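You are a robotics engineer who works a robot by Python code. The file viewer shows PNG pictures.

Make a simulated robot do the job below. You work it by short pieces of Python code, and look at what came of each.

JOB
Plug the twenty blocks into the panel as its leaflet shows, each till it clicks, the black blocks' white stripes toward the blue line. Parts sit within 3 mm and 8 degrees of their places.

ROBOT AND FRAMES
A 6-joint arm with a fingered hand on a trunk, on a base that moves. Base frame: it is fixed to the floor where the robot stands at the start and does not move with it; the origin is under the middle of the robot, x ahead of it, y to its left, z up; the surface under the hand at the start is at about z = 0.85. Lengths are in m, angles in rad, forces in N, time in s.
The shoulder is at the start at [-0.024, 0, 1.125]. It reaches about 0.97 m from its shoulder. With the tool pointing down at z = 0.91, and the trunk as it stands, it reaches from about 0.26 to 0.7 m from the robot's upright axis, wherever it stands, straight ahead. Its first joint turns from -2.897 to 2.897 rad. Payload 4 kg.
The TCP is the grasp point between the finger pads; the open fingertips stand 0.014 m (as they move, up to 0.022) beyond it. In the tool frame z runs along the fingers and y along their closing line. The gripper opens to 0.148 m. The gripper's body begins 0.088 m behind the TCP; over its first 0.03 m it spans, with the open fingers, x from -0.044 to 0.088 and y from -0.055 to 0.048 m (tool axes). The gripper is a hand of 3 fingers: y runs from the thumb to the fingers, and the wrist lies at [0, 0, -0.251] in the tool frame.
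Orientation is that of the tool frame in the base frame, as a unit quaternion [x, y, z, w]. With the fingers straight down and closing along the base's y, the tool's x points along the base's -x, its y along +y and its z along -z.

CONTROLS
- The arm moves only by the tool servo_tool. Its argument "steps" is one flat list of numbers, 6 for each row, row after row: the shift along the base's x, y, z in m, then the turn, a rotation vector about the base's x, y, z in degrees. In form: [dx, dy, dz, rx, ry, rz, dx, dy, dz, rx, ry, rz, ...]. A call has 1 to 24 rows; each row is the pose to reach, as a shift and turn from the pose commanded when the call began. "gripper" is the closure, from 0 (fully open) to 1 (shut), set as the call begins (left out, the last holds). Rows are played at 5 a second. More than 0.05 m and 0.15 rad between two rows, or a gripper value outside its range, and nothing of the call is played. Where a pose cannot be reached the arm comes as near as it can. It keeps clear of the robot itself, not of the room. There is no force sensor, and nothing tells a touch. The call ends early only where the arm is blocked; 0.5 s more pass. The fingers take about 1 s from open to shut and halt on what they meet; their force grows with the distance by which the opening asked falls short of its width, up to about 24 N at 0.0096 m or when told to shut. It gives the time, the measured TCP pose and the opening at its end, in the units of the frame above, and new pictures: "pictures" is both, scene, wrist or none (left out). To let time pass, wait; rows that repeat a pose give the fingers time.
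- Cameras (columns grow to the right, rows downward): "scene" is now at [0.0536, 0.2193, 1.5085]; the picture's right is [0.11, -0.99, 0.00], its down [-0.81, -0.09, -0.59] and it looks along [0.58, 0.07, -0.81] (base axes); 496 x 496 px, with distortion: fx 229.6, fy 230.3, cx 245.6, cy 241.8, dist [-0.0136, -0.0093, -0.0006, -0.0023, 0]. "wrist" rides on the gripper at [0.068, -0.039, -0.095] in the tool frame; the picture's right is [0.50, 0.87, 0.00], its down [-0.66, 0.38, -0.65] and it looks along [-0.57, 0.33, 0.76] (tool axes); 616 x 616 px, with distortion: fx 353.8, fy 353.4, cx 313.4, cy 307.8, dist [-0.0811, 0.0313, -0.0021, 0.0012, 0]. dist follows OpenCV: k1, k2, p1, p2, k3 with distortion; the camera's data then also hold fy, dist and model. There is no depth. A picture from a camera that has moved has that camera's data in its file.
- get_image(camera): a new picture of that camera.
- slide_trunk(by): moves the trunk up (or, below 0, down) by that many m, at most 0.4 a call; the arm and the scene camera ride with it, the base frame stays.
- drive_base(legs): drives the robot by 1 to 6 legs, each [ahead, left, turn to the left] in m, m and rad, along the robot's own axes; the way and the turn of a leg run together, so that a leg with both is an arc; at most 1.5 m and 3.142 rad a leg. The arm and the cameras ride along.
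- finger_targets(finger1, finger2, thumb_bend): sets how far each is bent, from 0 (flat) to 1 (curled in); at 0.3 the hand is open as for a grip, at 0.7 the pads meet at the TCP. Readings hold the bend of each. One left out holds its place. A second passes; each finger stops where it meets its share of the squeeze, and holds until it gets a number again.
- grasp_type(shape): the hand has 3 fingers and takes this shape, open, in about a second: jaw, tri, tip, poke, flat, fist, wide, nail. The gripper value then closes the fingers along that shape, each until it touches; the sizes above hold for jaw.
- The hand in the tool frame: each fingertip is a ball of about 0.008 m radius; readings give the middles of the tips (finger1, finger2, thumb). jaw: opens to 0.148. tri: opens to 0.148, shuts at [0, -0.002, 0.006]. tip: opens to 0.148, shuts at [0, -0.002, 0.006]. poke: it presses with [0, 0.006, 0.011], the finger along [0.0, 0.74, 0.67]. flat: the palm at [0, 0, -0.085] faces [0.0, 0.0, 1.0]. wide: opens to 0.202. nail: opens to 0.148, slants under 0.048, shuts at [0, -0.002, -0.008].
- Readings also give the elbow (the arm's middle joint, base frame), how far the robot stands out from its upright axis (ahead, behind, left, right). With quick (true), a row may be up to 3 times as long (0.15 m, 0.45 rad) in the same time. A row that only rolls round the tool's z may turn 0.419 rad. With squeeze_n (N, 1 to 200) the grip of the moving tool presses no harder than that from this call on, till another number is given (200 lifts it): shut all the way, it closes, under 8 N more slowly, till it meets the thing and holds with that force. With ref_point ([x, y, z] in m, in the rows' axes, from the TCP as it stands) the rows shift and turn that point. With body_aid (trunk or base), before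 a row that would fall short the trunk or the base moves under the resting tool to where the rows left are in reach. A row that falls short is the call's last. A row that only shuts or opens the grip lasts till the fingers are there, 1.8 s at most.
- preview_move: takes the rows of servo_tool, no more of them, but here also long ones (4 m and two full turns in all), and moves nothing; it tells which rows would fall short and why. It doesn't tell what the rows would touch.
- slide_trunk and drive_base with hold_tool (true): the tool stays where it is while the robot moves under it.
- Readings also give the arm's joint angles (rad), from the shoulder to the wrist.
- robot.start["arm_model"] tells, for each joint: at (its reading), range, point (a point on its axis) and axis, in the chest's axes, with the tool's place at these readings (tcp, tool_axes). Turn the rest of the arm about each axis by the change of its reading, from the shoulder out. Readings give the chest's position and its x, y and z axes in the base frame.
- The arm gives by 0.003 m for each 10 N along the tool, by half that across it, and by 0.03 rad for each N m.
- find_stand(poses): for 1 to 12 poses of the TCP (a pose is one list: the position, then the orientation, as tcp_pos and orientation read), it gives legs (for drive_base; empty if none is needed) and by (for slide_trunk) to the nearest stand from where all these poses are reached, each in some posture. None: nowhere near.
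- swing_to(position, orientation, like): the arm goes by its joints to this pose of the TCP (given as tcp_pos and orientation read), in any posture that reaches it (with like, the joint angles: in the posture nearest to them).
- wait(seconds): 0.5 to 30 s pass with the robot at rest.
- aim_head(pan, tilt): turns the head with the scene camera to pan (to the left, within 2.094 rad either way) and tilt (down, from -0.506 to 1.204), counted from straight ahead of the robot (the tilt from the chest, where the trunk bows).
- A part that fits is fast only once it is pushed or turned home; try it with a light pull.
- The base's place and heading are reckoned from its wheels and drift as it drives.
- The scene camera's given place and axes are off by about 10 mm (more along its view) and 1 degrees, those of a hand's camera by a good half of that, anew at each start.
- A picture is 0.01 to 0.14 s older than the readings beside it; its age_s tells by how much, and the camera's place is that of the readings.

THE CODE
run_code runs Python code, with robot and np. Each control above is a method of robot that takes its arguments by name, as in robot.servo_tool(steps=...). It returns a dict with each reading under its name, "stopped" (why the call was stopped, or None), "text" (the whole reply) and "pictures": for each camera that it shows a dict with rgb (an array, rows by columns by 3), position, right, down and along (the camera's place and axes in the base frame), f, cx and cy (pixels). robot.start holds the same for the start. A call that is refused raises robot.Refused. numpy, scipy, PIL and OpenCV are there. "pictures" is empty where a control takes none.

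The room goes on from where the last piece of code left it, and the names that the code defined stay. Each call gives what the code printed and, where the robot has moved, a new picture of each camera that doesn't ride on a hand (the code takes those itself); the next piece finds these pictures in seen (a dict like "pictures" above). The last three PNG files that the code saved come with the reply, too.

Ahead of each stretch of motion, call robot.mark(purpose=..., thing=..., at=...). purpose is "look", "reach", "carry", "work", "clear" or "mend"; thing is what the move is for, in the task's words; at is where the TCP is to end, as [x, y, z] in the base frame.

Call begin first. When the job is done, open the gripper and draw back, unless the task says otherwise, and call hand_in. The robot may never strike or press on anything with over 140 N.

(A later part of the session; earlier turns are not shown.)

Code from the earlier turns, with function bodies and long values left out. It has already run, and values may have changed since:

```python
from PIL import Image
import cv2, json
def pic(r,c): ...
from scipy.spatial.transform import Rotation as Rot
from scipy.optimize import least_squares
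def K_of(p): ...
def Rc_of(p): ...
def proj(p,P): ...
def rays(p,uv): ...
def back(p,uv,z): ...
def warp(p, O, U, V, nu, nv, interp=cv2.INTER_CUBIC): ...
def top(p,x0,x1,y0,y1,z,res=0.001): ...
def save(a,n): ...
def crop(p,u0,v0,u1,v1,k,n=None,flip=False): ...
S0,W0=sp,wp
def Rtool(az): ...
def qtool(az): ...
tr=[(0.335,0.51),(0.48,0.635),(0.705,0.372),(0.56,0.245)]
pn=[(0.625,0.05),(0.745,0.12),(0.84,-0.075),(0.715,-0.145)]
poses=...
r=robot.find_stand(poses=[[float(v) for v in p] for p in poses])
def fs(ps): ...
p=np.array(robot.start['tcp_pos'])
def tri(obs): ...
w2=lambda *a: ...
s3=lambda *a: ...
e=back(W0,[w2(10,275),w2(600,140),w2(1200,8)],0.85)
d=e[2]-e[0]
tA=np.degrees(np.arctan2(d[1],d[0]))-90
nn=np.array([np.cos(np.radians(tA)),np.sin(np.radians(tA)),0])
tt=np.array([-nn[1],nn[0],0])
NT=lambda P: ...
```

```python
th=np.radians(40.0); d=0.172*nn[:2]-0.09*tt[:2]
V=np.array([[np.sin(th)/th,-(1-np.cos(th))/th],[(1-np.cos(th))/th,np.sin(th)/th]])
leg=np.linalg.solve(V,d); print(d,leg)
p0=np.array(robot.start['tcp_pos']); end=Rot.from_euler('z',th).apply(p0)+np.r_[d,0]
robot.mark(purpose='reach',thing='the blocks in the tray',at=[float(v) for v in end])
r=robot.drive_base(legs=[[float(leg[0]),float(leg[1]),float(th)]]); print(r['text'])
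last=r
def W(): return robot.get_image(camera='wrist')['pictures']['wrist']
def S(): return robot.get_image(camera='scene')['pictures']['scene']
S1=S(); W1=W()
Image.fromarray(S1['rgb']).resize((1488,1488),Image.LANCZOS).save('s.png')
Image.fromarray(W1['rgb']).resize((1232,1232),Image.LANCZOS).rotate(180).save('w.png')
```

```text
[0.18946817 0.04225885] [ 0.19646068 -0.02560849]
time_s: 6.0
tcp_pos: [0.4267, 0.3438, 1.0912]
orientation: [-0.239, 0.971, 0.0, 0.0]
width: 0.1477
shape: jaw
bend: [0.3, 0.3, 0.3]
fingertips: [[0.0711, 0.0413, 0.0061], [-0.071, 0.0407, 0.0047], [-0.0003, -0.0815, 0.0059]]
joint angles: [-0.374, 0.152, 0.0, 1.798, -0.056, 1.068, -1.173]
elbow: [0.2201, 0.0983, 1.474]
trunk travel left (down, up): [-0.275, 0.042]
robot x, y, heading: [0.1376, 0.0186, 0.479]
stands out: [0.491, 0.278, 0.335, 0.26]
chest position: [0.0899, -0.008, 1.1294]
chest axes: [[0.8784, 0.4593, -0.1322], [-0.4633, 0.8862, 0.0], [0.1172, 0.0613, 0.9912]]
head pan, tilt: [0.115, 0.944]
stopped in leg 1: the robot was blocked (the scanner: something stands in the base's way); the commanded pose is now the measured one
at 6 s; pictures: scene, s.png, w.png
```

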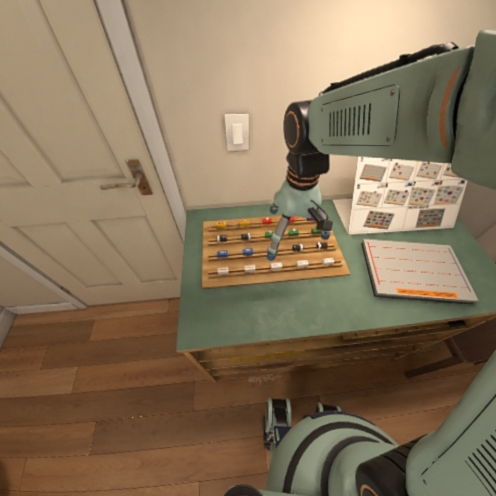

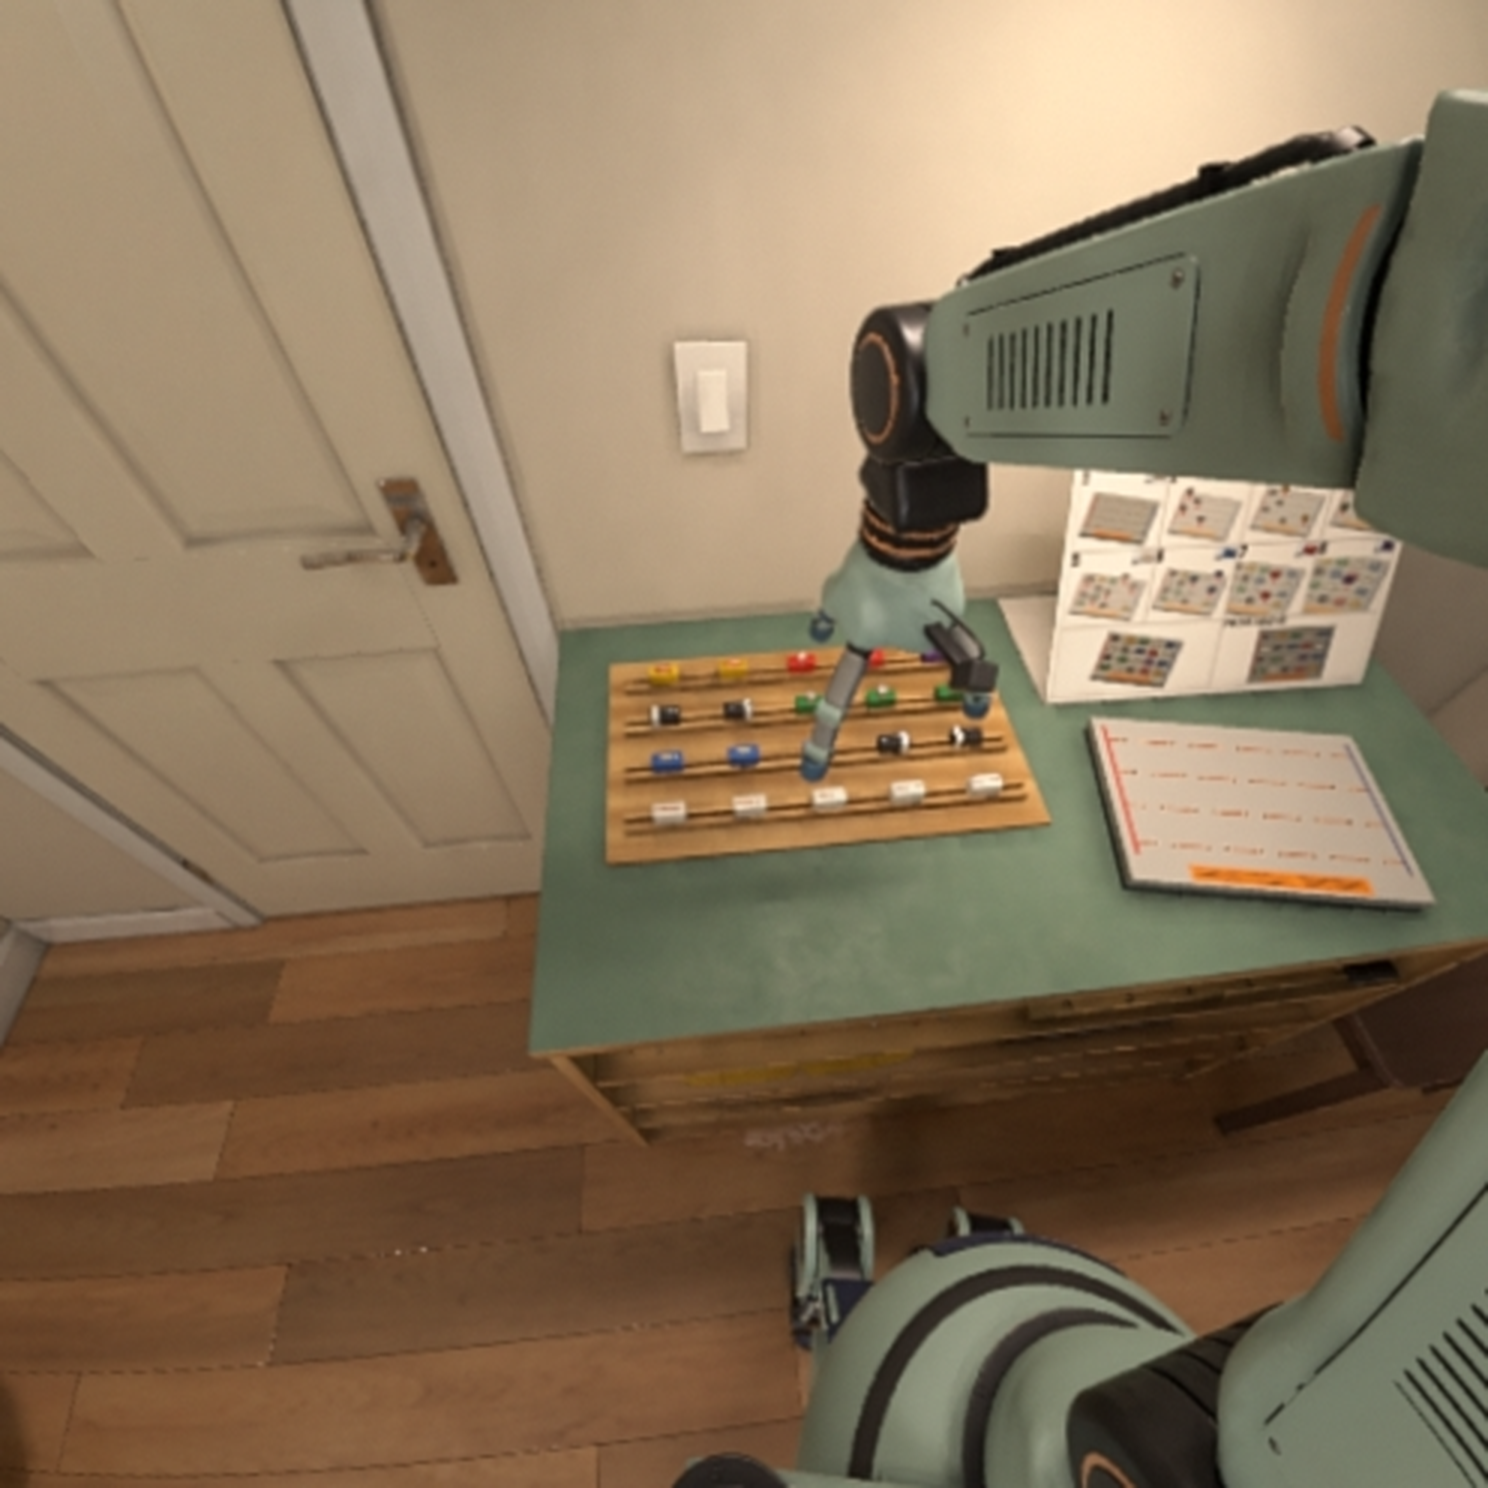

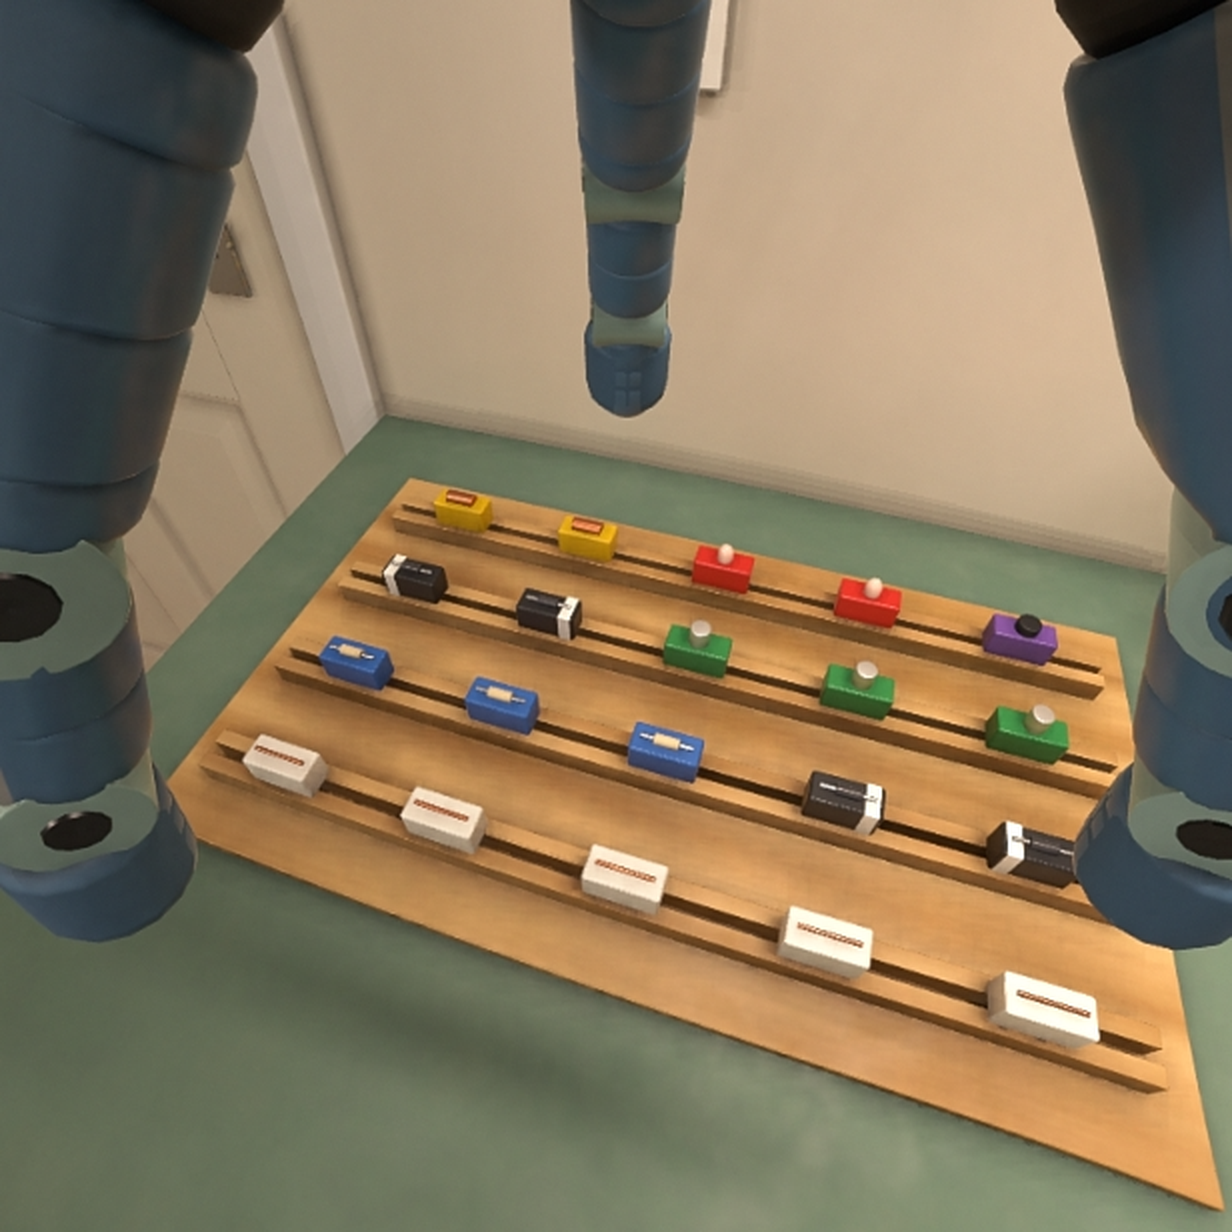

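```python
wr=lambda u,v:np.array([615-((u+0.5)/2-0.5),615-((v+0.5)/2-0.5)])  # from the 2x, 180-turned view
pts={'w0':(281,755),'w1':(441,808),'w2':(625,870),'w3':(831,935),'w4':(1053,1003),'b0':(350,651),'b1':(500,694),'b2':(666,742),'y0':(461,497),'y1':(587,525)}
for z in (0.875,0.885,0.895):
    print(z,{k:NT(back(W1,wr(*v),z))[0].tolist() for k,v in pts.items()})
print(tri([(W0,w2(625,614)),(W1,wr(1053,1003))]),tri([(W0,w2(783,592)),(W1,wr(831,935))]),tri([(W0,w2(946,570)),(W1,wr(625,870))]),tri([(W0,w2(1038,774)),(W1,wr(587,525))]))
print('edge',NT(back(S1,[s3(530,1051),s3(1480,937)],0.85)),'leg',NT(back(S1,[s3(648,1143),s3(1185,1080)],0.0)))
print('panel',NT(back(S1,[s3(1088,718),s3(1350,735),s3(1433,900),s3(1127,882)],0.865)))
print('robot',NT([0.1376,0.0186,0]))
p=np.array(last['tcp_pos'])
for n_,t_ in [(0.76,0.17),(0.775,0.172),(0.785,0.172),(0.785,0.085),(0.60,-0.585),(0.59,-0.57)]:
    tgt=n_*nn+t_*tt+[0,0,0.885]
    print((n_,t_),robot.preview_move(steps=[float(v) for v in list(tgt-p)+[0,0,-77]])['text'].split('\n')[0])
    print(fs([list(tgt)+list(qtool(40))]))
crop(S1,340,150,480,240,10,'a.png');
```

```text
0.875 {'w0': [0.594, 0.171], 'w1': [0.593, 0.082], 'w2': [0.591, -0.01], 'w3': [0.589, -0.101], 'w4': [0.588, -0.192], 'b0': [0.663, 0.172], 'b1': [0.662, 0.08], 'b2': [0.66, -0.011], 'y0': [0.804, 0.169], 'y1': [0.802, 0.078]}
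0.885 {'w0': [0.59, 0.165], 'w1': [0.59, 0.078], 'w2': [0.587, -0.01], 'w3': [0.586, -0.099], 'w4': [0.584, -0.187], 'b0': [0.657, 0.166], 'b1': [0.656, 0.077], 'b2': [0.654, -0.012], 'y0': [0.793, 0.163], 'y1': [0.792, 0.075]}
0.895 {'w0': [0.587, 0.158], 'w1': [0.586, 0.074], 'w2': [0.584, -0.011], 'w3': [0.582, -0.097], 'w4': [0.581, -0.182], 'b0': [0.651, 0.159], 'b1': [0.65, 0.073], 'b2': [0.648, -0.012], 'y0': [0.783, 0.156], 'y1': [0.781, 0.071]}
(array([0.55342726, 0.23779576, 0.90237074]), [[-1.5, 2.0], [3.4, -1.5]]) (array([0.50126381, 0.30177328, 0.90084763]), [[-2.1, 2.3], [3.8, -1.8]]) (array([0.44904528, 0.36789081, 0.89761798]), [[-2.7, 2.1], [3.8, -1.5]]) (array([0.53831915, 0.54607061, 0.90720175]), [[-2.9, 2.7], [4.0, -2.0]])
edge [[ 0.358  0.295]
 [ 0.353 -0.637]] leg [[ 0.355  0.281]
 [ 0.342 -0.788]]
panel [[ 0.648 -0.332]
 [ 0.591 -0.634]
 [ 0.392 -0.596]
 [ 0.448 -0.29 ]]
robot [[ 0.117 -0.075]]
(0.76, 0.17) every row is in reach
([[0.15, 0.75, 0.0]], 0.0)
(0.775, 0.172) every row is in reach
([[0.225, 0.75, 0.0]], 0.0)
(0.785, 0.172) would fall short: row 1 (row 1: the arm is stretched; short by 0.014 m and 0.052 rad; no clear posture reaches the last pose from here; it does with the base 0.1 m ahead and 0.0 to the left; it does with the tool turned by [0.524, -0.035, 0.0] rad about the base axes; with body_aid the robot looks for a place from which the rows are in reach)
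([[0.225, 0.75, 0.0]], 0.0)
(0.785, 0.085) every row is in reach
([[0.3, 0.75, 0.0]], 0.0)
(0.6, -0.585) every row is in reach
([[0.075, -0.45, 0.0]], 0.0)
(0.59, -0.57) every row is in reach
([[0.075, -0.45, 0.0]], 0.0)
at 6 s; pictures: scene, a.png
```

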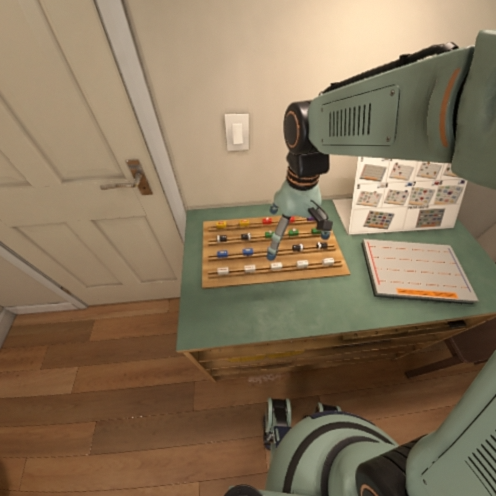

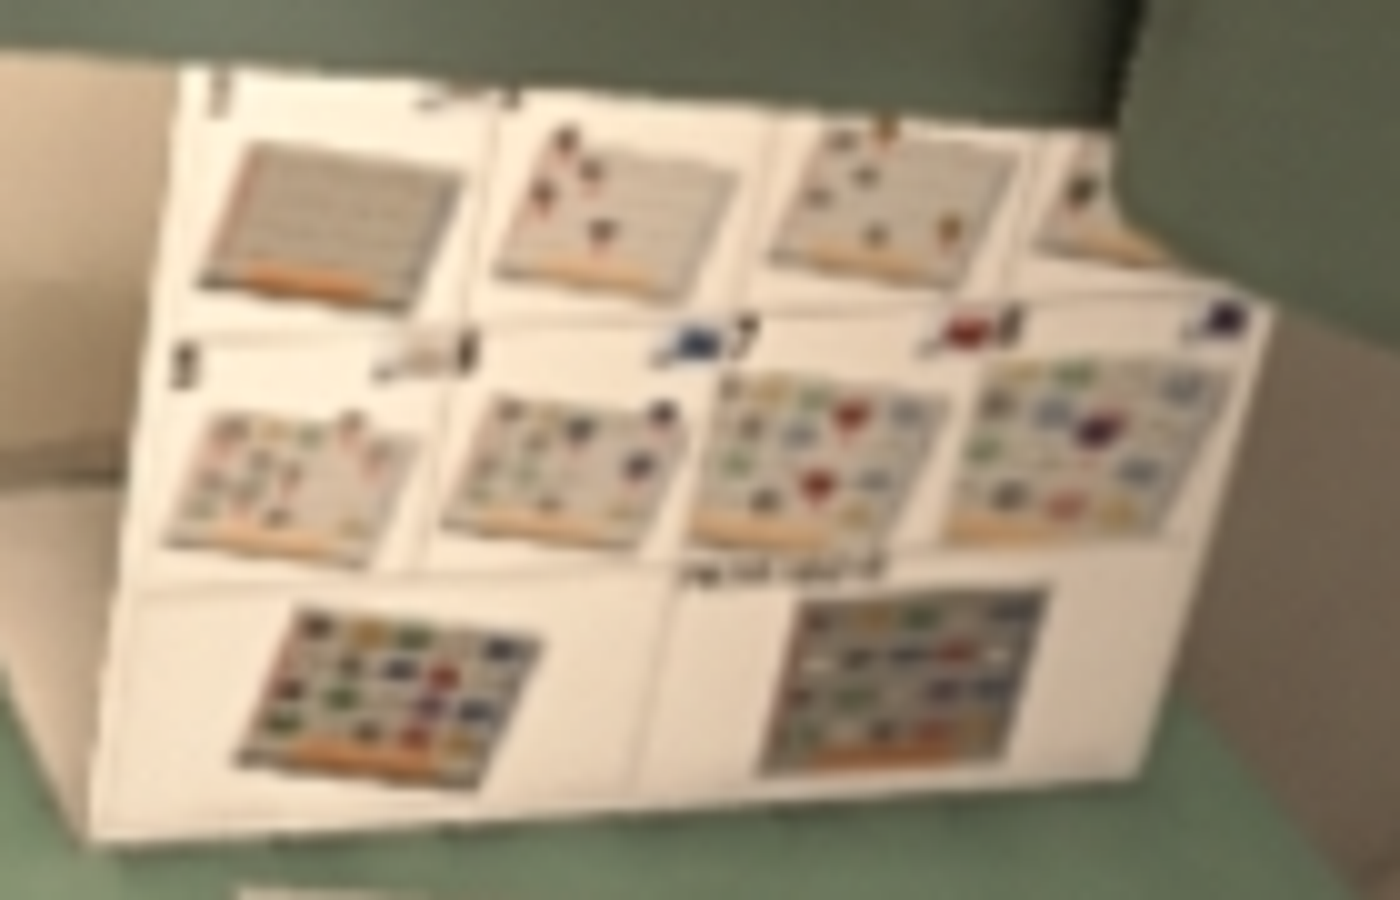

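```python
robot.mark(purpose='reach',thing='the blocks in the tray',at=[0.381,0.424,1.091])
r=robot.drive_base(legs=[[0.04,0.0,0.22]]); print(r['text'])
last=r
S2=S(); W2=W()
print('robot',NT(list(r['robot x, y, heading'][:2])+[0]))
Image.fromarray(W2['rgb']).resize((1232,1232),Image.LANCZOS).rotate(180).save('w.png')
```

```text
time_s: 8.1
tcp_pos: [0.4251, 0.346, 1.0922]
orientation: [-0.241, 0.971, 0.0, 0.0]
width: 0.1477
shape: jaw
bend: [0.3, 0.3, 0.3]
fingertips: [[0.0711, 0.0413, 0.0061], [-0.071, 0.0407, 0.0047], [-0.0003, -0.0815, 0.0059]]
joint angles: [-0.374, 0.152, 0.0, 1.798, -0.056, 1.068, -1.173]
elbow: [0.2204, 0.0997, 1.4751]
trunk travel left (down, up): [-0.275, 0.042]
robot x, y, heading: [0.1405, 0.0199, 0.489]
stands out: [0.491, 0.278, 0.335, 0.26]
chest position: [0.0913, -0.0075, 1.1292]
chest axes: [[0.8752, 0.4654, -0.1322], [-0.4695, 0.8829, 0.0], [0.1168, 0.0621, 0.9912]]
head pan, tilt: [0.115, 0.944]
stopped in leg 1: the robot was blocked (the scanner: something stands in the base's way); the commanded pose is now the measured one
robot [[ 0.12  -0.075]]
at 8 s; pictures: scene, w.png
```

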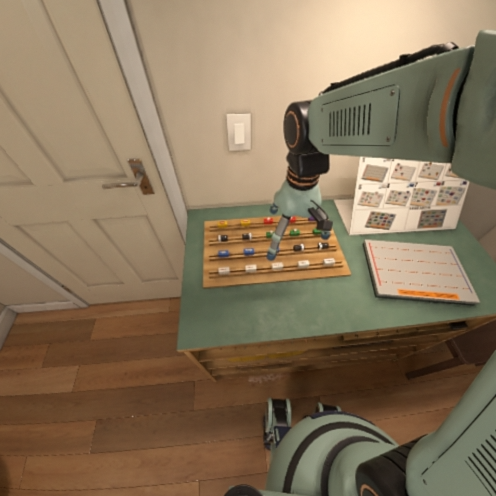

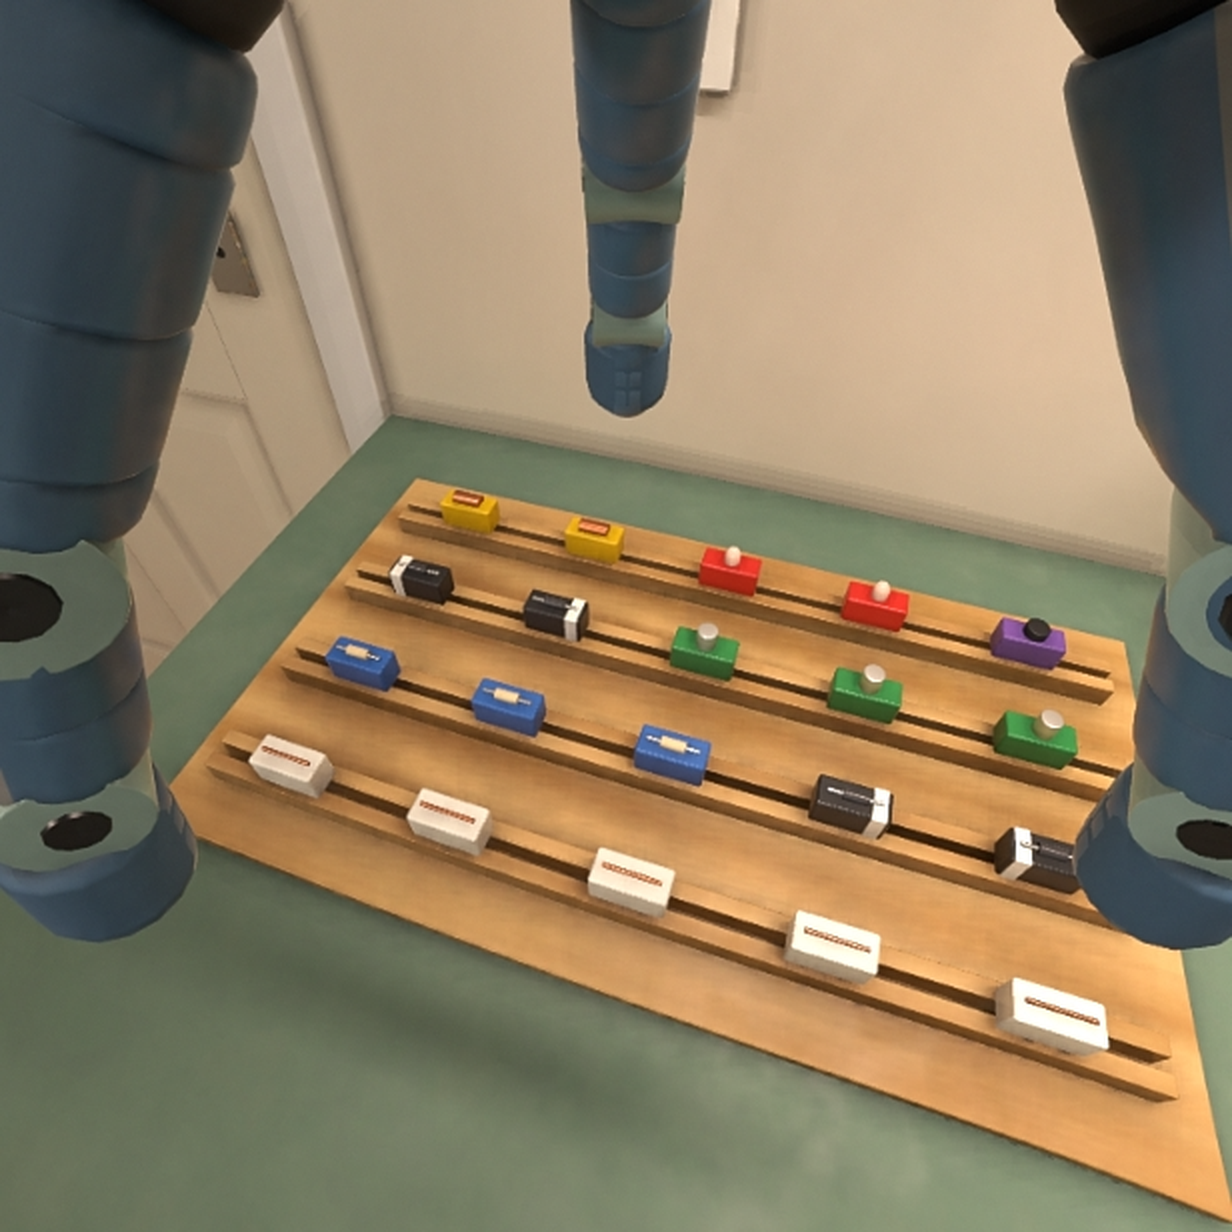

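```python
def zoom(p,u0,v0,u1,v1,k,n=None,grid=10,marks=None,lines=None,gam=1.0):
    # turned by 180 deg; tick labels are raw pixel coordinates
    from PIL import ImageDraw
    u0=max(u0,0);v0=max(v0,0);u1=min(u1,p['rgb'].shape[1]);v1=min(v1,p['rgb'].shape[0])
    a=p['rgb'][v0:v1,u0:u1]
    if gam!=1: a=(255*(a/255.)**gam).astype(np.uint8)
    im=Image.fromarray(a).resize(((u1-u0)*k,(v1-v0)*k),Image.BICUBIC).rotate(180)
    d=ImageDraw.Draw(im); Wd,H=im.size
    f=lambda u,v:(Wd-(u-u0+0.5)*k,H-(v-v0+0.5)*k)
    if grid:
        for u in range((u0//grid+1)*grid,u1,grid):
            x,_=f(u,0); d.line([(x,0),(x,8)],fill=(255,255,0)); d.text((x+2,8),str(u),fill=(255,255,0))
        for v in range((v0//grid+1)*grid,v1,grid):
            _,y=f(0,v); d.line([(0,y),(8,y)],fill=(255,255,0)); d.text((10,y-5),str(v),fill=(255,255,0))
    if marks is not None:
        for m in marks:
            x,y=f(*m[:2]); d.ellipse([x-2,y-2,x+2,y+2],outline=(255,0,255))
    if lines is not None:
        for l in lines: d.line([f(*q) for q in l],fill=(0,255,255))
    if n: im.save(n)
    return im
def meanW(n=4):
    ps=[W() for _ in range(n)]; p=dict(ps[-1]); p['rgb']=np.mean([q['rgb'] for q in ps],0).round().astype(np.uint8); p['std']=np.std([q['rgb'] for q in ps],0).mean(); return p
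W2=meanW(); print(W2['std'],W2['position'])
zoom(W2,20,60,240,250,6,'a.png'); zoom(W2,160,150,360,290,7,'b.png');
```

```text
3.690238586816049 [0.3834 0.2796 1.1836]
at 8 s; pictures: a.png, b.png
```

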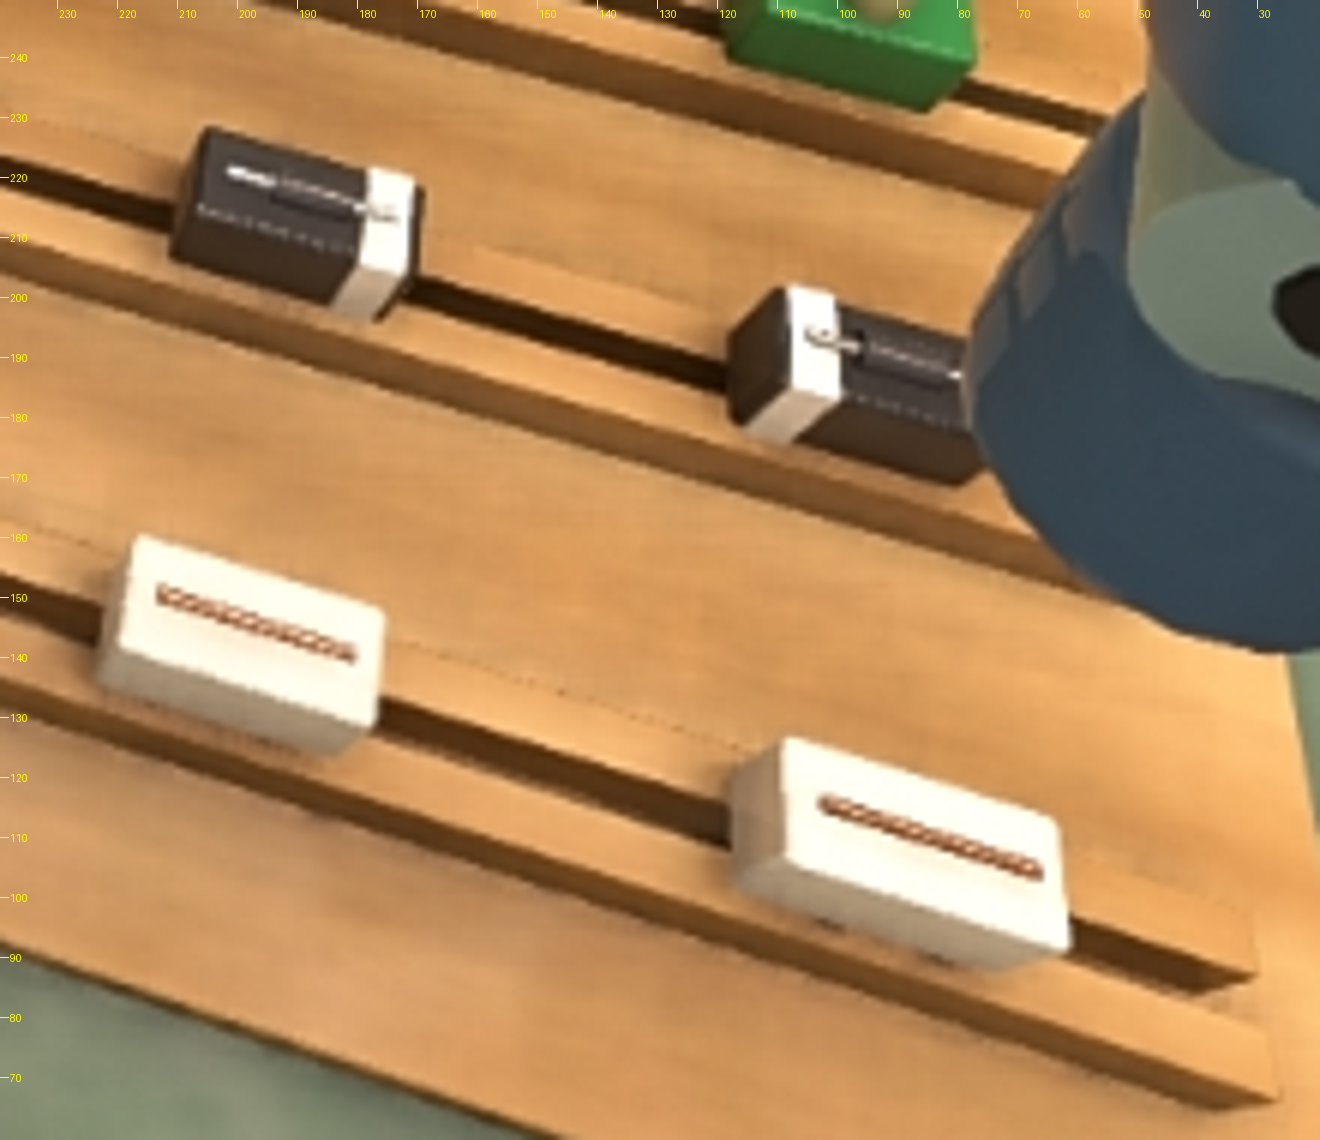

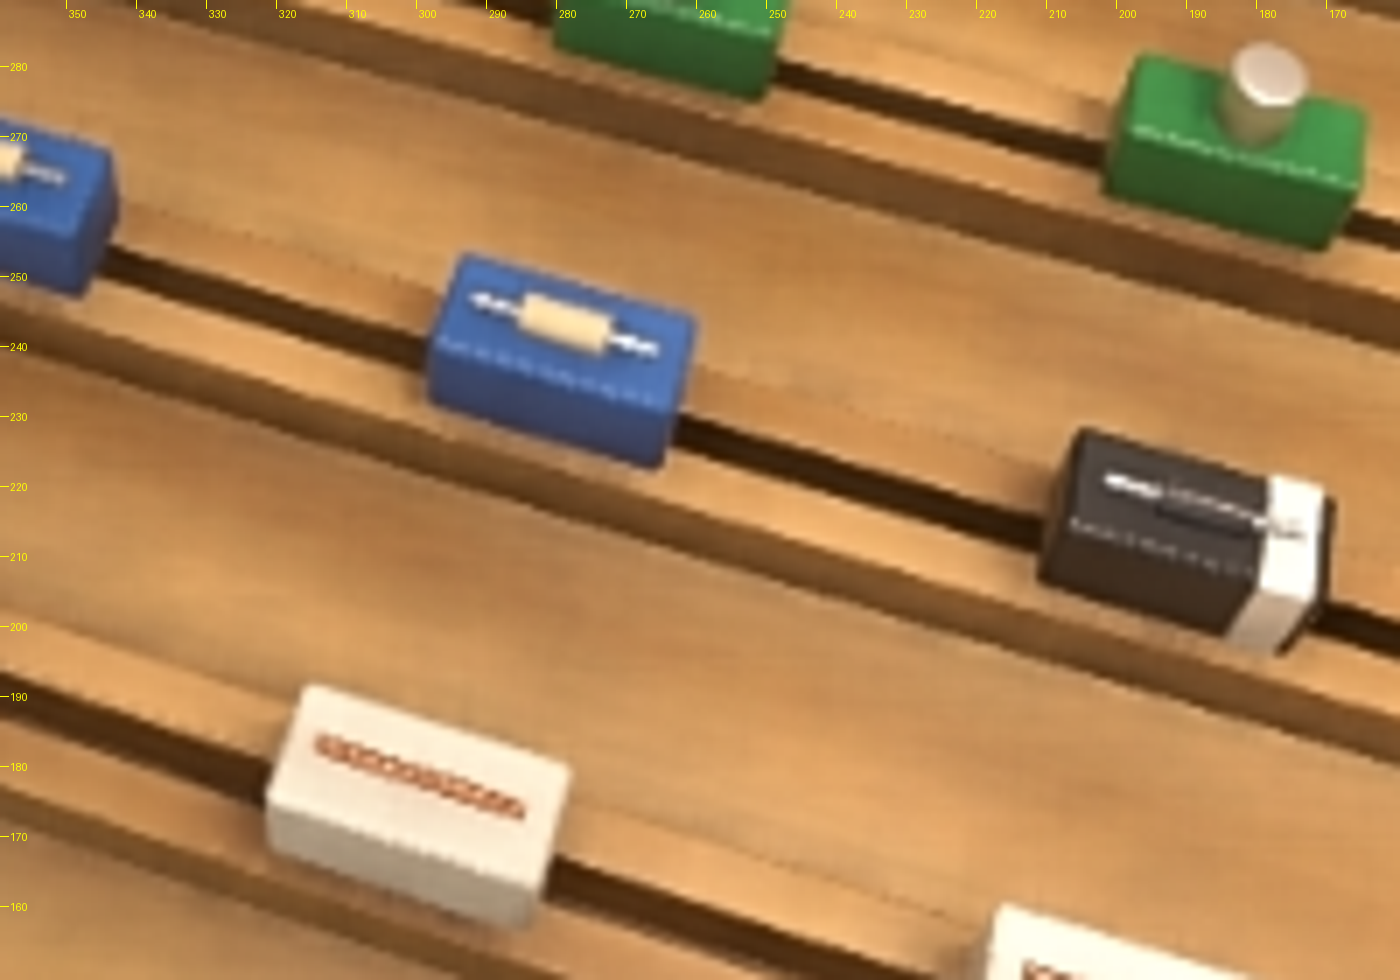

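```python
def zz(u1,v1,k): return lambda x,y:np.array([u1-0.5-x/k,v1-0.5-y/k])
f=zz(240,250,6)
def bframe(az):
    a=np.radians(az); n=np.array([np.cos(a),np.sin(a),0]); return np.c_[[-n[1],n[0],0],n,[0,0,1.]]  # cols: left, away, up
obs=[((1,1,0),f(783,735)),((-1,1,0),f(1060,817)),((-1,-1,0),f(1073,951)),((1,-1,0),f(785,860)),((1,1,-1),f(730,765)),((1,-1,-1),f(732,889)),((-1,-1,-1),f(995,973))]
for zt in (0.885,0.897):
    def res(x):
        B=bframe(x[2]); return np.concatenate([proj(W2,np.array([x[0],x[1],zt])+B@(np.array(s)*[x[3]/2,x[4]/2,x[5]]))[0]-uv for s,uv in obs])
    o=least_squares(res,[0.55,0.24,40,0.035,0.018,0.018],x_scale=[.001,.001,1,.001,.001,.001]); print(zt,o.x.round(4),np.abs(o.fun).max())
    print(back(W2,[f(1252,975),f(1278,1100),f(1200,996),f(1215,1110)],zt-o.x[5]))
print(robot.get_image(camera='wrist')['text'])
```

```text
0.885 [5.63000e-01 2.32700e-01 3.94986e+01 3.44000e-02 1.58000e-02 1.74000e-02] 0.5998578848365526
[[0.59645185 0.19580386 0.86756498]
 [0.5858717  0.18646198 0.86756498]
 [0.5882786  0.19823442 0.86756498]
 [0.57795975 0.19022352 0.86756498]]
0.897 [5.55800e-01 2.34600e-01 3.94986e+01 3.30000e-02 1.52000e-02 1.67000e-02] 0.5998579293279533
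[[0.58788982 0.19917142 0.88026565]
 [0.57773486 0.19020497 0.88026565]
 [0.58004503 0.2015043  0.88026565]
 [0.57014087 0.19381534 0.88026565]]
taken
at 8 s; pictures: none, as the robot has not moved
```

```python
print({k:v for k,v in last.items() if k not in('text','pictures')})
class St: pass
C=St(); C.p=np.array([0.4253,0.3462,1.0914]); C.R=Rtool(90+np.degrees(0.488)); C.last=last
LOG=[]; VIEWS={}
def ease(n):
    s=np.arange(1,n+1)/n
    return s if n<3 else 0.5*s+0.5*(3*s*s-2*s**3)
def send(path,**kw):
    # path: list of absolute (p,R); keeps the commanded pose
    steps=[]
    for p,R in path:
        steps+=list(np.array(p)-C.p)+list(np.degrees(Rot.from_matrix(R@C.R.T).as_rotvec()))
    steps=[float(v) for v in steps]
    if kw.pop('preview',False): return robot.preview_move(steps=steps)['text']
    r=robot.servo_tool(steps=steps,**kw)
    C.p=np.array(path[-1][0],float); C.R=path[-1][1]; C.last=r
    LOG.append((C.p.copy(),C.R.copy(),{k:v for k,v in r.items() if k!='pictures'}))
    if r['stopped']: print('STOPPED',r['stopped'])
    return r
def line(p1,R1,p0=None,R0=None,dmax=0.04,amax=0.12,nmin=1):
    p0=C.p if p0 is None else p0; R0=C.R if R0 is None else R0
    rv=Rot.from_matrix(R1@R0.T).as_rotvec()
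    n=max(nmin,int(np.ceil(max(np.linalg.norm(np.array(p1)-p0)/dmax,np.linalg.norm(rv)/amax))))
    return [(p0+s*(np.array(p1)-p0),Rot.from_rotvec(s*rv).as_matrix()@R0) for s in ease(n)]
def status(r=None):
    r=r or C.last
    Rm=Rot.from_quat(r['orientation']).as_matrix()
    print('t',r['time_s'],'cmd',C.p.round(4),'meas-cmd mm',((np.array(r['tcp_pos'])-C.p)*1e3).round(1),'rot deg',np.degrees(Rot.from_matrix(Rm@C.R.T).as_rotvec()).round(2),'w',r['width'],'bend',r['bend'],'tips',(np.array(r['fingertips'])*1e3).round(1).tolist(),'q',r['joint angles'],'chest',r['chest position'])
def view(name,n=3):
    p=meanW(n); p['cmd']=(C.p.copy(),C.R.copy()); p['r']={k:v for k,v in C.last.items() if k!='pictures'}; VIEWS[name]=p; return p
def show(p,n='w.png',k=2): Image.fromarray(p['rgb']).resize((616*k,616*k),Image.LANCZOS).rotate(180).save(n)
def P(n_,t_,z): return n_*nn+t_*tt+np.array([0,0,z])
def mark(purpose,thing,at): robot.mark(purpose=purpose,thing=thing,at=[float(v) for v in at])
view('v0')
mark('reach','black block',P(0.657,-0.097,0.89))
r=send(line(P(0.61,-0.06,1.02),Rtool(72)),gripper=0.5); status()
v=view('v1'); show(v); print(v['position'],v['right'],v['along'])
S3=S(); crop(S3,220,130,400,310,7,'a.png');
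```

```text
{'stopped': "stopped in leg 1: the robot was blocked (the scanner: something stands in the base's way); the commanded pose is now the measured one", 'time_s': 8.1, 'tcp_pos': [0.4251, 0.346, 1.0922], 'orientation': [-0.241, 0.971, 0.0, 0.0], 'width': 0.1477, 'shape': 'jaw', 'bend': [0.3, 0.3, 0.3], 'fingertips': [[0.0711, 0.0413, 0.0061], [-0.071, 0.0407, 0.0047], [-0.0003, -0.0815, 0.0059]], 'joint angles': [-0.374, 0.152, 0.0, 1.798, -0.056, 1.068, -1.173], 'elbow': [0.2204, 0.0997, 1.4751], 'trunk travel left (down, up)': [-0.275, 0.042], 'robot x, y, heading': [0.1405, 0.0199, 0.489], 'stands out': [0.491, 0.278, 0.335, 0.26], 'chest position': [0.0913, -0.0075, 1.1292], 'chest axes': [[0.8752, 0.4654, -0.1322], [-0.4695, 0.8829, 0.0], [0.1168, 0.0621, 0.9912]], 'head pan, tilt': [0.115, 0.944], 'stopped in leg 1': "the robot was blocked (the scanner: something stands in the base's way); the commanded pose is now the measured one"}
t 10.0 cmd [0.5047 0.3479 1.02  ] meas-cmd mm [0.  1.4 2.2] rot deg [-0.26 -0.19 -0.06] w 0.0678 bend [0.53, 0.53, 0.51] tips [[33.6, 20.3, 4.6], [-34.1, 19.6, 5.3], [-0.3, -43.2, 5.9]] q [-0.25, 0.368, 0.0, 1.676, -0.044, 0.969, -0.494] chest [0.0913, -0.0074, 1.1292]
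[0.4292 0.3342 1.114 ] [-0.2075  0.9782 -0.0028] [ 0.6423  0.1341 -0.7546]
at 10 s; pictures: scene, w.png, a.png
```

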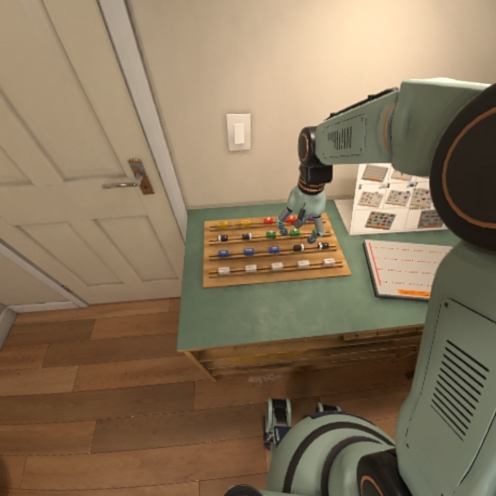

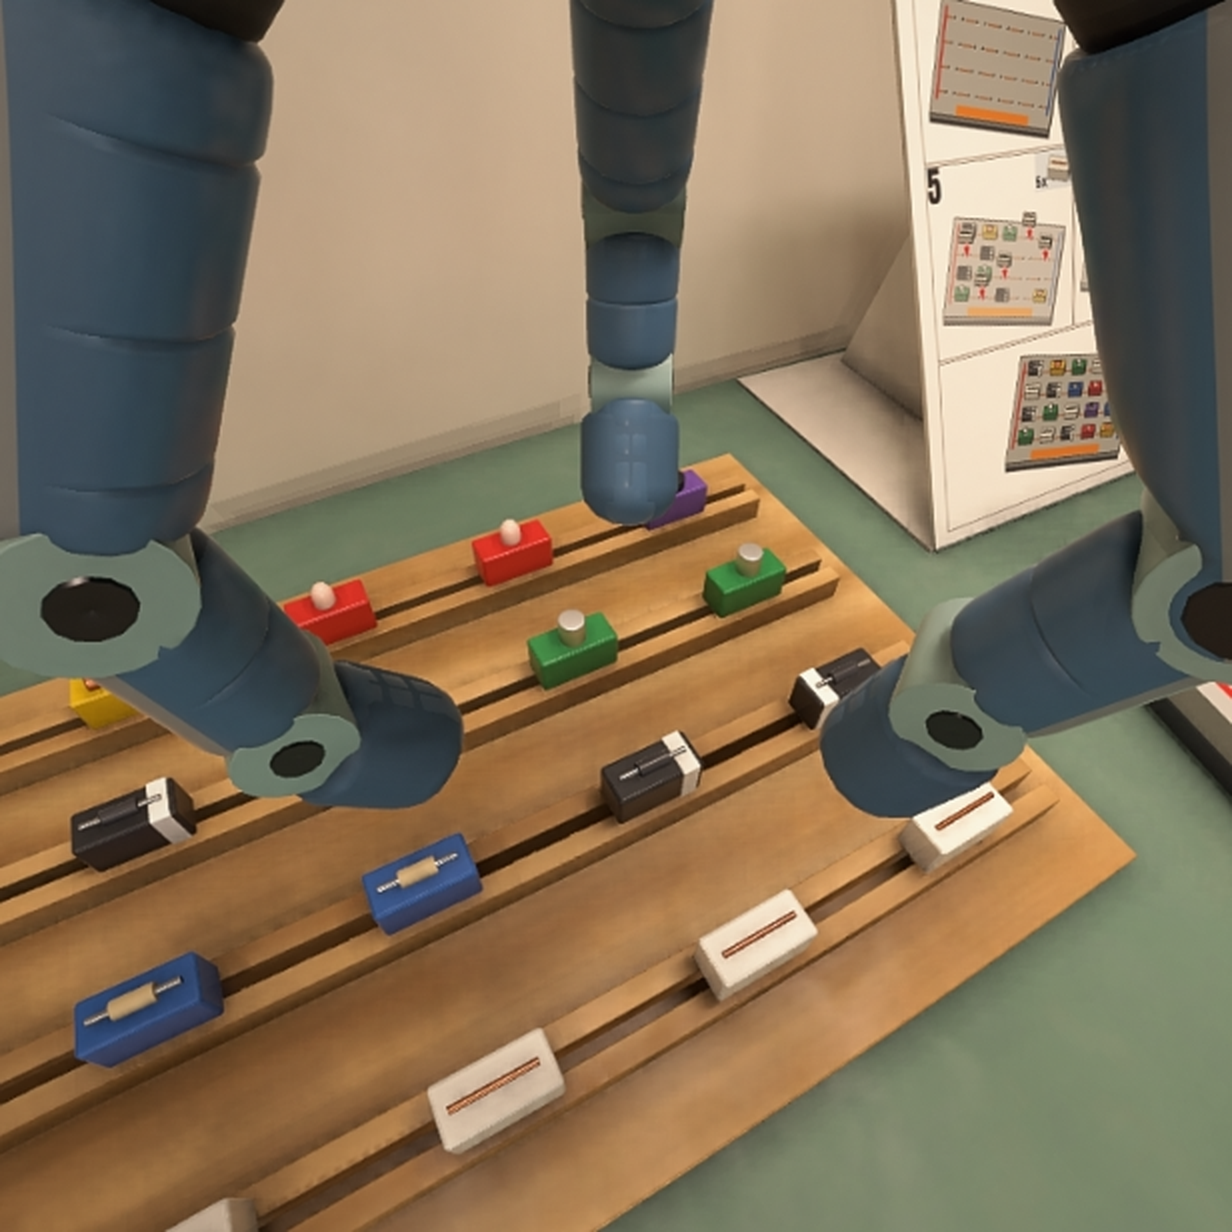

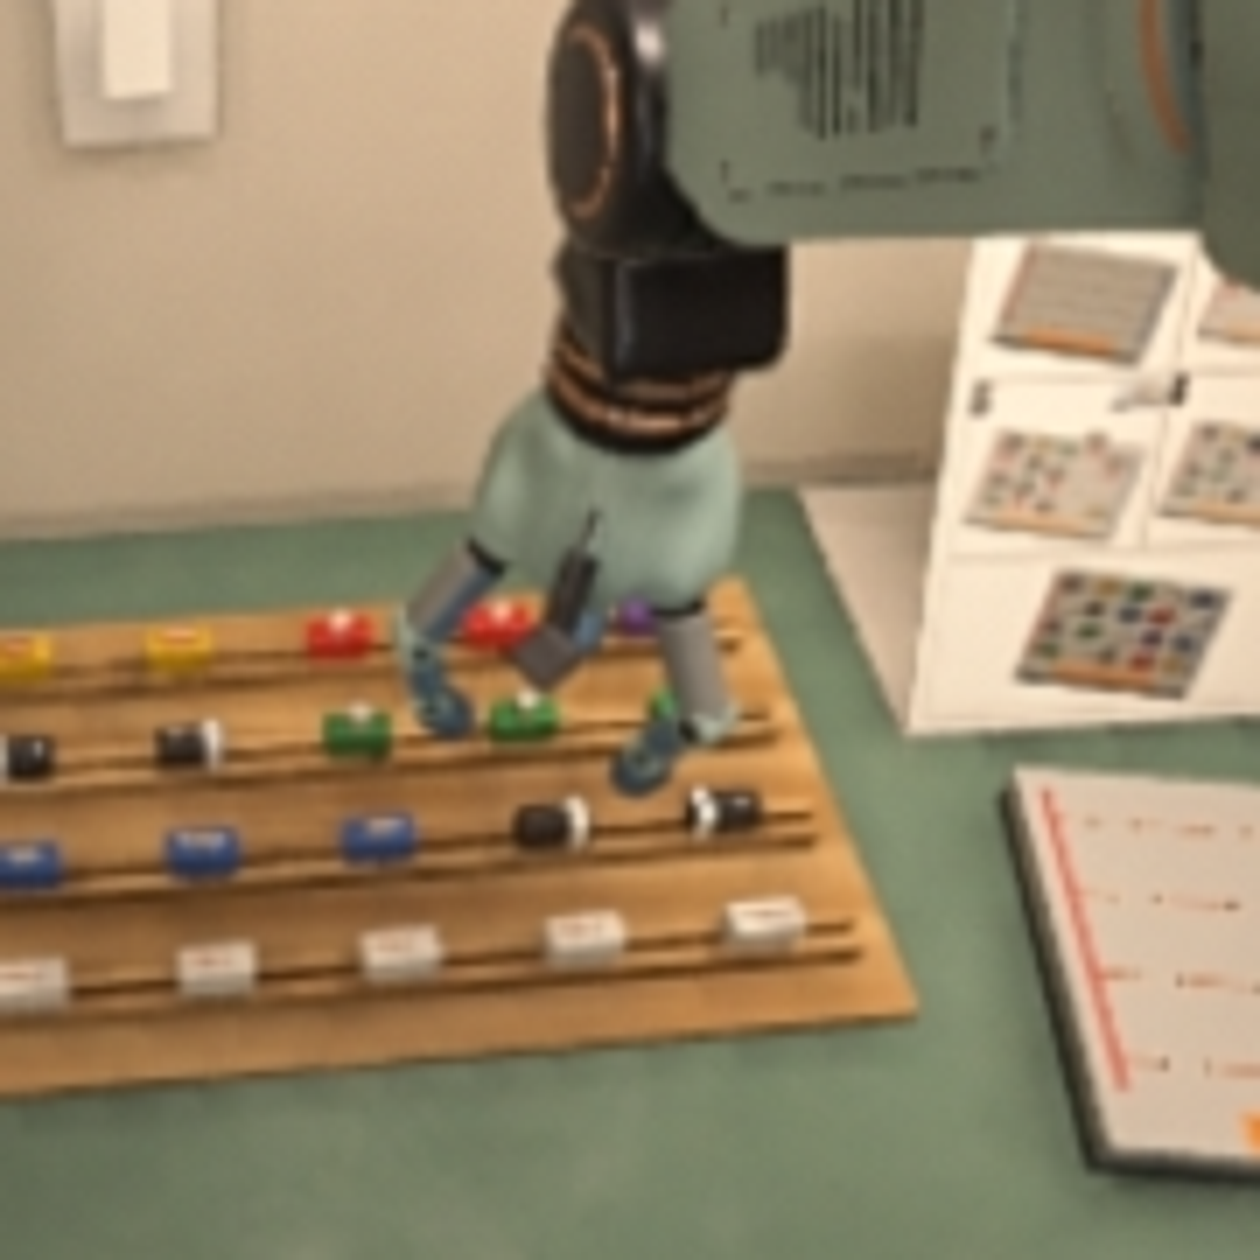

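```python
from scipy.ndimage import map_coordinates
import itertools
# given mount, from the readings
def given_mount(p):
    Rt=Rot.from_quat(p['r']['orientation']).as_matrix(); return Rt.T@(np.array(p['position'])-np.array(p['r']['tcp_pos'])),Rt.T@Rc_of(p)
for k in('v0','v1'): m=given_mount(VIEWS[k]); print(m[0].round(4),m[1].T.round(3).tolist())
M0p=np.array([0.068,-0.039,-0.095]); M0R=Rtool(90+0.057).T@Rc_of(W0)
def cam(p,tp,tR,mp,mR):
    q={k:p[k] for k in('rgb','f','fy','cx','cy','dist')}; R=tR@mR
    q['position']=tp+tR@mp; q['right'],q['down'],q['along']=R[:,0],R[:,1],R[:,2]; return q
EDG=[]
for ax in range(3):
    o=[a for a in range(3) if a!=ax]
    for s0,s1 in itertools.product((-1,1),(-1,1)): EDG.append((ax,o[0],s0,o[1],s1))
def sil_samples(q,c,R,h,step=3.0,ends=0.14):
    # silhouette sample points of a box (centre c, axes R, half sizes h): unit coordinates, and edge axis
    e=R.T@(np.array(q['position'])-c); out=[];axs=[];ids=[]
    for ie,(ax,a,sa,b,sb) in enumerate(EDG):
        va=e[a]*sa>h[a]; vb=e[b]*sb>h[b]
        if va==vb: continue
        u=np.zeros((2,3)); u[:,a]=sa;u[:,b]=sb;u[:,ax]=(-1,1)
        uv=proj(q,c+(u*h)@R.T); n=max(2,int(np.linalg.norm(uv[1]-uv[0])*(1-2*ends)/step))
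        for s in np.linspace(-1+2*ends,1-2*ends,n):
            w=u[0].copy(); w[ax]=s; out.append(w); axs.append(ax); ids.append(ie)
    return np.array(out),np.array(axs),np.array(ids)
def sil_pts(q,c,R,h,U,rho,nrm):
    X=c+(U*h)@R.T; d=(X-np.array(q['position']))@np.array(q['along'])
    return proj(q,X)+nrm*(rho*q['f']/d)[:,None]
def measure(q,c,R,h,rho,win,mask=None,step=3.0,minc=6):
    U,axs,ids=sil_samples(q,c,R,h,step); X=c+(U*h)@R.T
    uv=proj(q,X); t=proj(q,X+R.T[axs]*5e-4)-uv; t/=np.linalg.norm(t,axis=1)[:,None]
    nrm=np.c_[-t[:,1],t[:,0]]; nrm*=np.sign(((uv-proj(q,c))*nrm).sum(1))[:,None]
    uv=sil_pts(q,c,R,h,U,rho,nrm)
    s=np.arange(-win-1,win+1.01,0.25); img=q.get('imf')
    if img is None: img=q['imf']=cv2.GaussianBlur(q['rgb'].astype(np.float32),(0,0),0.6)
    prof=0
    for a in(-1.5,-0.5,0.5,1.5):
        g=uv[:,None,:]+nrm[:,None,:]*s[None,:,None]+t[:,None,:]*a
        prof=prof+cv2.remap(img,g[...,0].astype(np.float32),g[...,1].astype(np.float32),cv2.INTER_CUBIC)/4
    gr=np.linalg.norm(prof[:,4:]-prof[:,:-4],axis=2); sc=s[2:-2]
    j=np.argmax(gr*np.exp(-0.5*(sc/(win*0.9))**2),axis=1); k=np.arange(len(j))
    for _ in range(4):
        j=np.clip(j,1,len(sc)-2); j=j+np.where(gr[k,j+1]>gr[k,j],1,np.where(gr[k,j-1]>gr[k,j],-1,0))
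    ok=(j>0)&(j<len(sc)-1); j=np.clip(j,1,len(sc)-2)
    a,b,cc=gr[k,j-1],gr[k,j],gr[k,j+1]; off=sc[j]+0.25*np.clip(0.5*(a-cc)/np.minimum(a-2*b+cc,-1e-6),-1,1)
    m=uv+nrm*off[:,None]; ok&=(b>minc)&(uv.min(1)>6)&(uv.max(1)<609)
    if mask is not None:
        ii=np.clip(uv.round().astype(int),0,615); ok&=~mask[ii[:,1],ii[:,0]]
    return dict(U=U[ok],nrm=nrm[ok],m=m[ok],ids=ids[ok],g=b[ok])
def eres(q,c,R,h,rho,ms): 
    if len(ms['U'])==0: return np.zeros(0)
    return ((sil_pts(q,c,R,h,ms['U'],rho,ms['nrm'])-ms['m'])*ms['nrm']).sum(1)
def boxlines(q,c,R,h):
    L=[]
    e=R.T@(np.array(q['position'])-c)
    for ax,a,sa,b,sb in EDG:
        if not(e[a]*sa>h[a] or e[b]*sb>h[b]): continue
        u=np.zeros((2,3)); u[:,a]=sa;u[:,b]=sb;u[:,ax]=(-1,1); L.append(proj(q,c+(u*h)@R.T))
    return L
def BR(az): 
    # block axes: x to the right, y away (azimuth az), z up
    a=np.radians(az); y=np.array([np.cos(a),np.sin(a),0]); return np.c_[[y[1],-y[0],0],y,[0,0,1.]]
# hand-picked top centres (2x turned views): (row from the front, column from the left)
pk={'v0':{(0,0):(287,757),(0,1):(448,811),(0,2):(632,875),(0,3):(838,940),(0,4):(1062,1010),(1,0):(357,653),(1,1):(506,697),(1,2):(674,746),(1,3):(856,796),(2,0):(417,571),(2,1):(555,605),(2,2):(706,642),(2,3):(870,685),(2,4):(1042,729),(3,0):(467,502),(3,1):(593,531),(3,2):(732,562),(3,3):(879,597),(3,4):(1033,635)},
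    'v1':{(0,2):(493,1085),(0,3):(759,935),(1,1):(133,1002),(1,2):(417,873),(1,3):(654,763),(2,1):(120,814),(2,3):(572,637),(2,4):(748,570),(3,3):(511,542)}}
def nomcam(k): p=VIEWS[k]; return cam(p,*p['cmd'],M0p,M0R)
for key in pk['v1']:
    X,e=tri([(nomcam(k),wr(*pk[k][key])) for k in('v0','v1')]); print(key,X.round(4),NT(X),e)
```

```text
[ 0.0679 -0.0392 -0.0914] [[0.5, 0.866, 0.001], [-0.655, 0.379, -0.654], [-0.567, 0.327, 0.756]]
[ 0.0667 -0.0381 -0.092 ] [[0.501, 0.866, -0.002], [-0.655, 0.377, -0.654], [-0.566, 0.329, 0.756]]
(0, 2) [0.4461 0.3618 0.9141] [[ 0.574 -0.012]] [[1.9, 0.5], [-2.9, 1.9]]
(0, 3) [0.4987 0.3002 0.9062] [[ 0.575 -0.093]] [[3.0, -0.9], [-2.0, 3.7]]
(1, 1) [0.4408 0.4519 0.9283] [[0.628 0.061]] [[-0.0, -0.1], [0.1, 0.0]]
(1, 2) [0.4886 0.3949 0.9258] [[ 0.628 -0.014]] [[2.1, 0.4], [-3.0, 1.7]]
(1, 3) [0.5466 0.3391 0.9077] [[ 0.636 -0.094]] [[2.3, -1.4], [-1.1, 3.2]]
(2, 1) [0.4783 0.472  0.9466] [[0.67  0.052]] [[-0.2, -0.7], [1.1, 0.8]]
(2, 3) [0.608  0.383  0.8898] [[ 0.712 -0.1  ]] [[1.7, -2.0], [-0.2, 3.2]]
(2, 4) [0.6557 0.3153 0.8965] [[ 0.704 -0.182]] [[1.6, -2.6], [0.3, 3.3]]
(3, 3) [0.6814 0.4349 0.8657] [[ 0.801 -0.108]] [[0.5, -1.9], [0.8, 2.2]]
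at 10 s; pictures: none, as the robot has not moved
```

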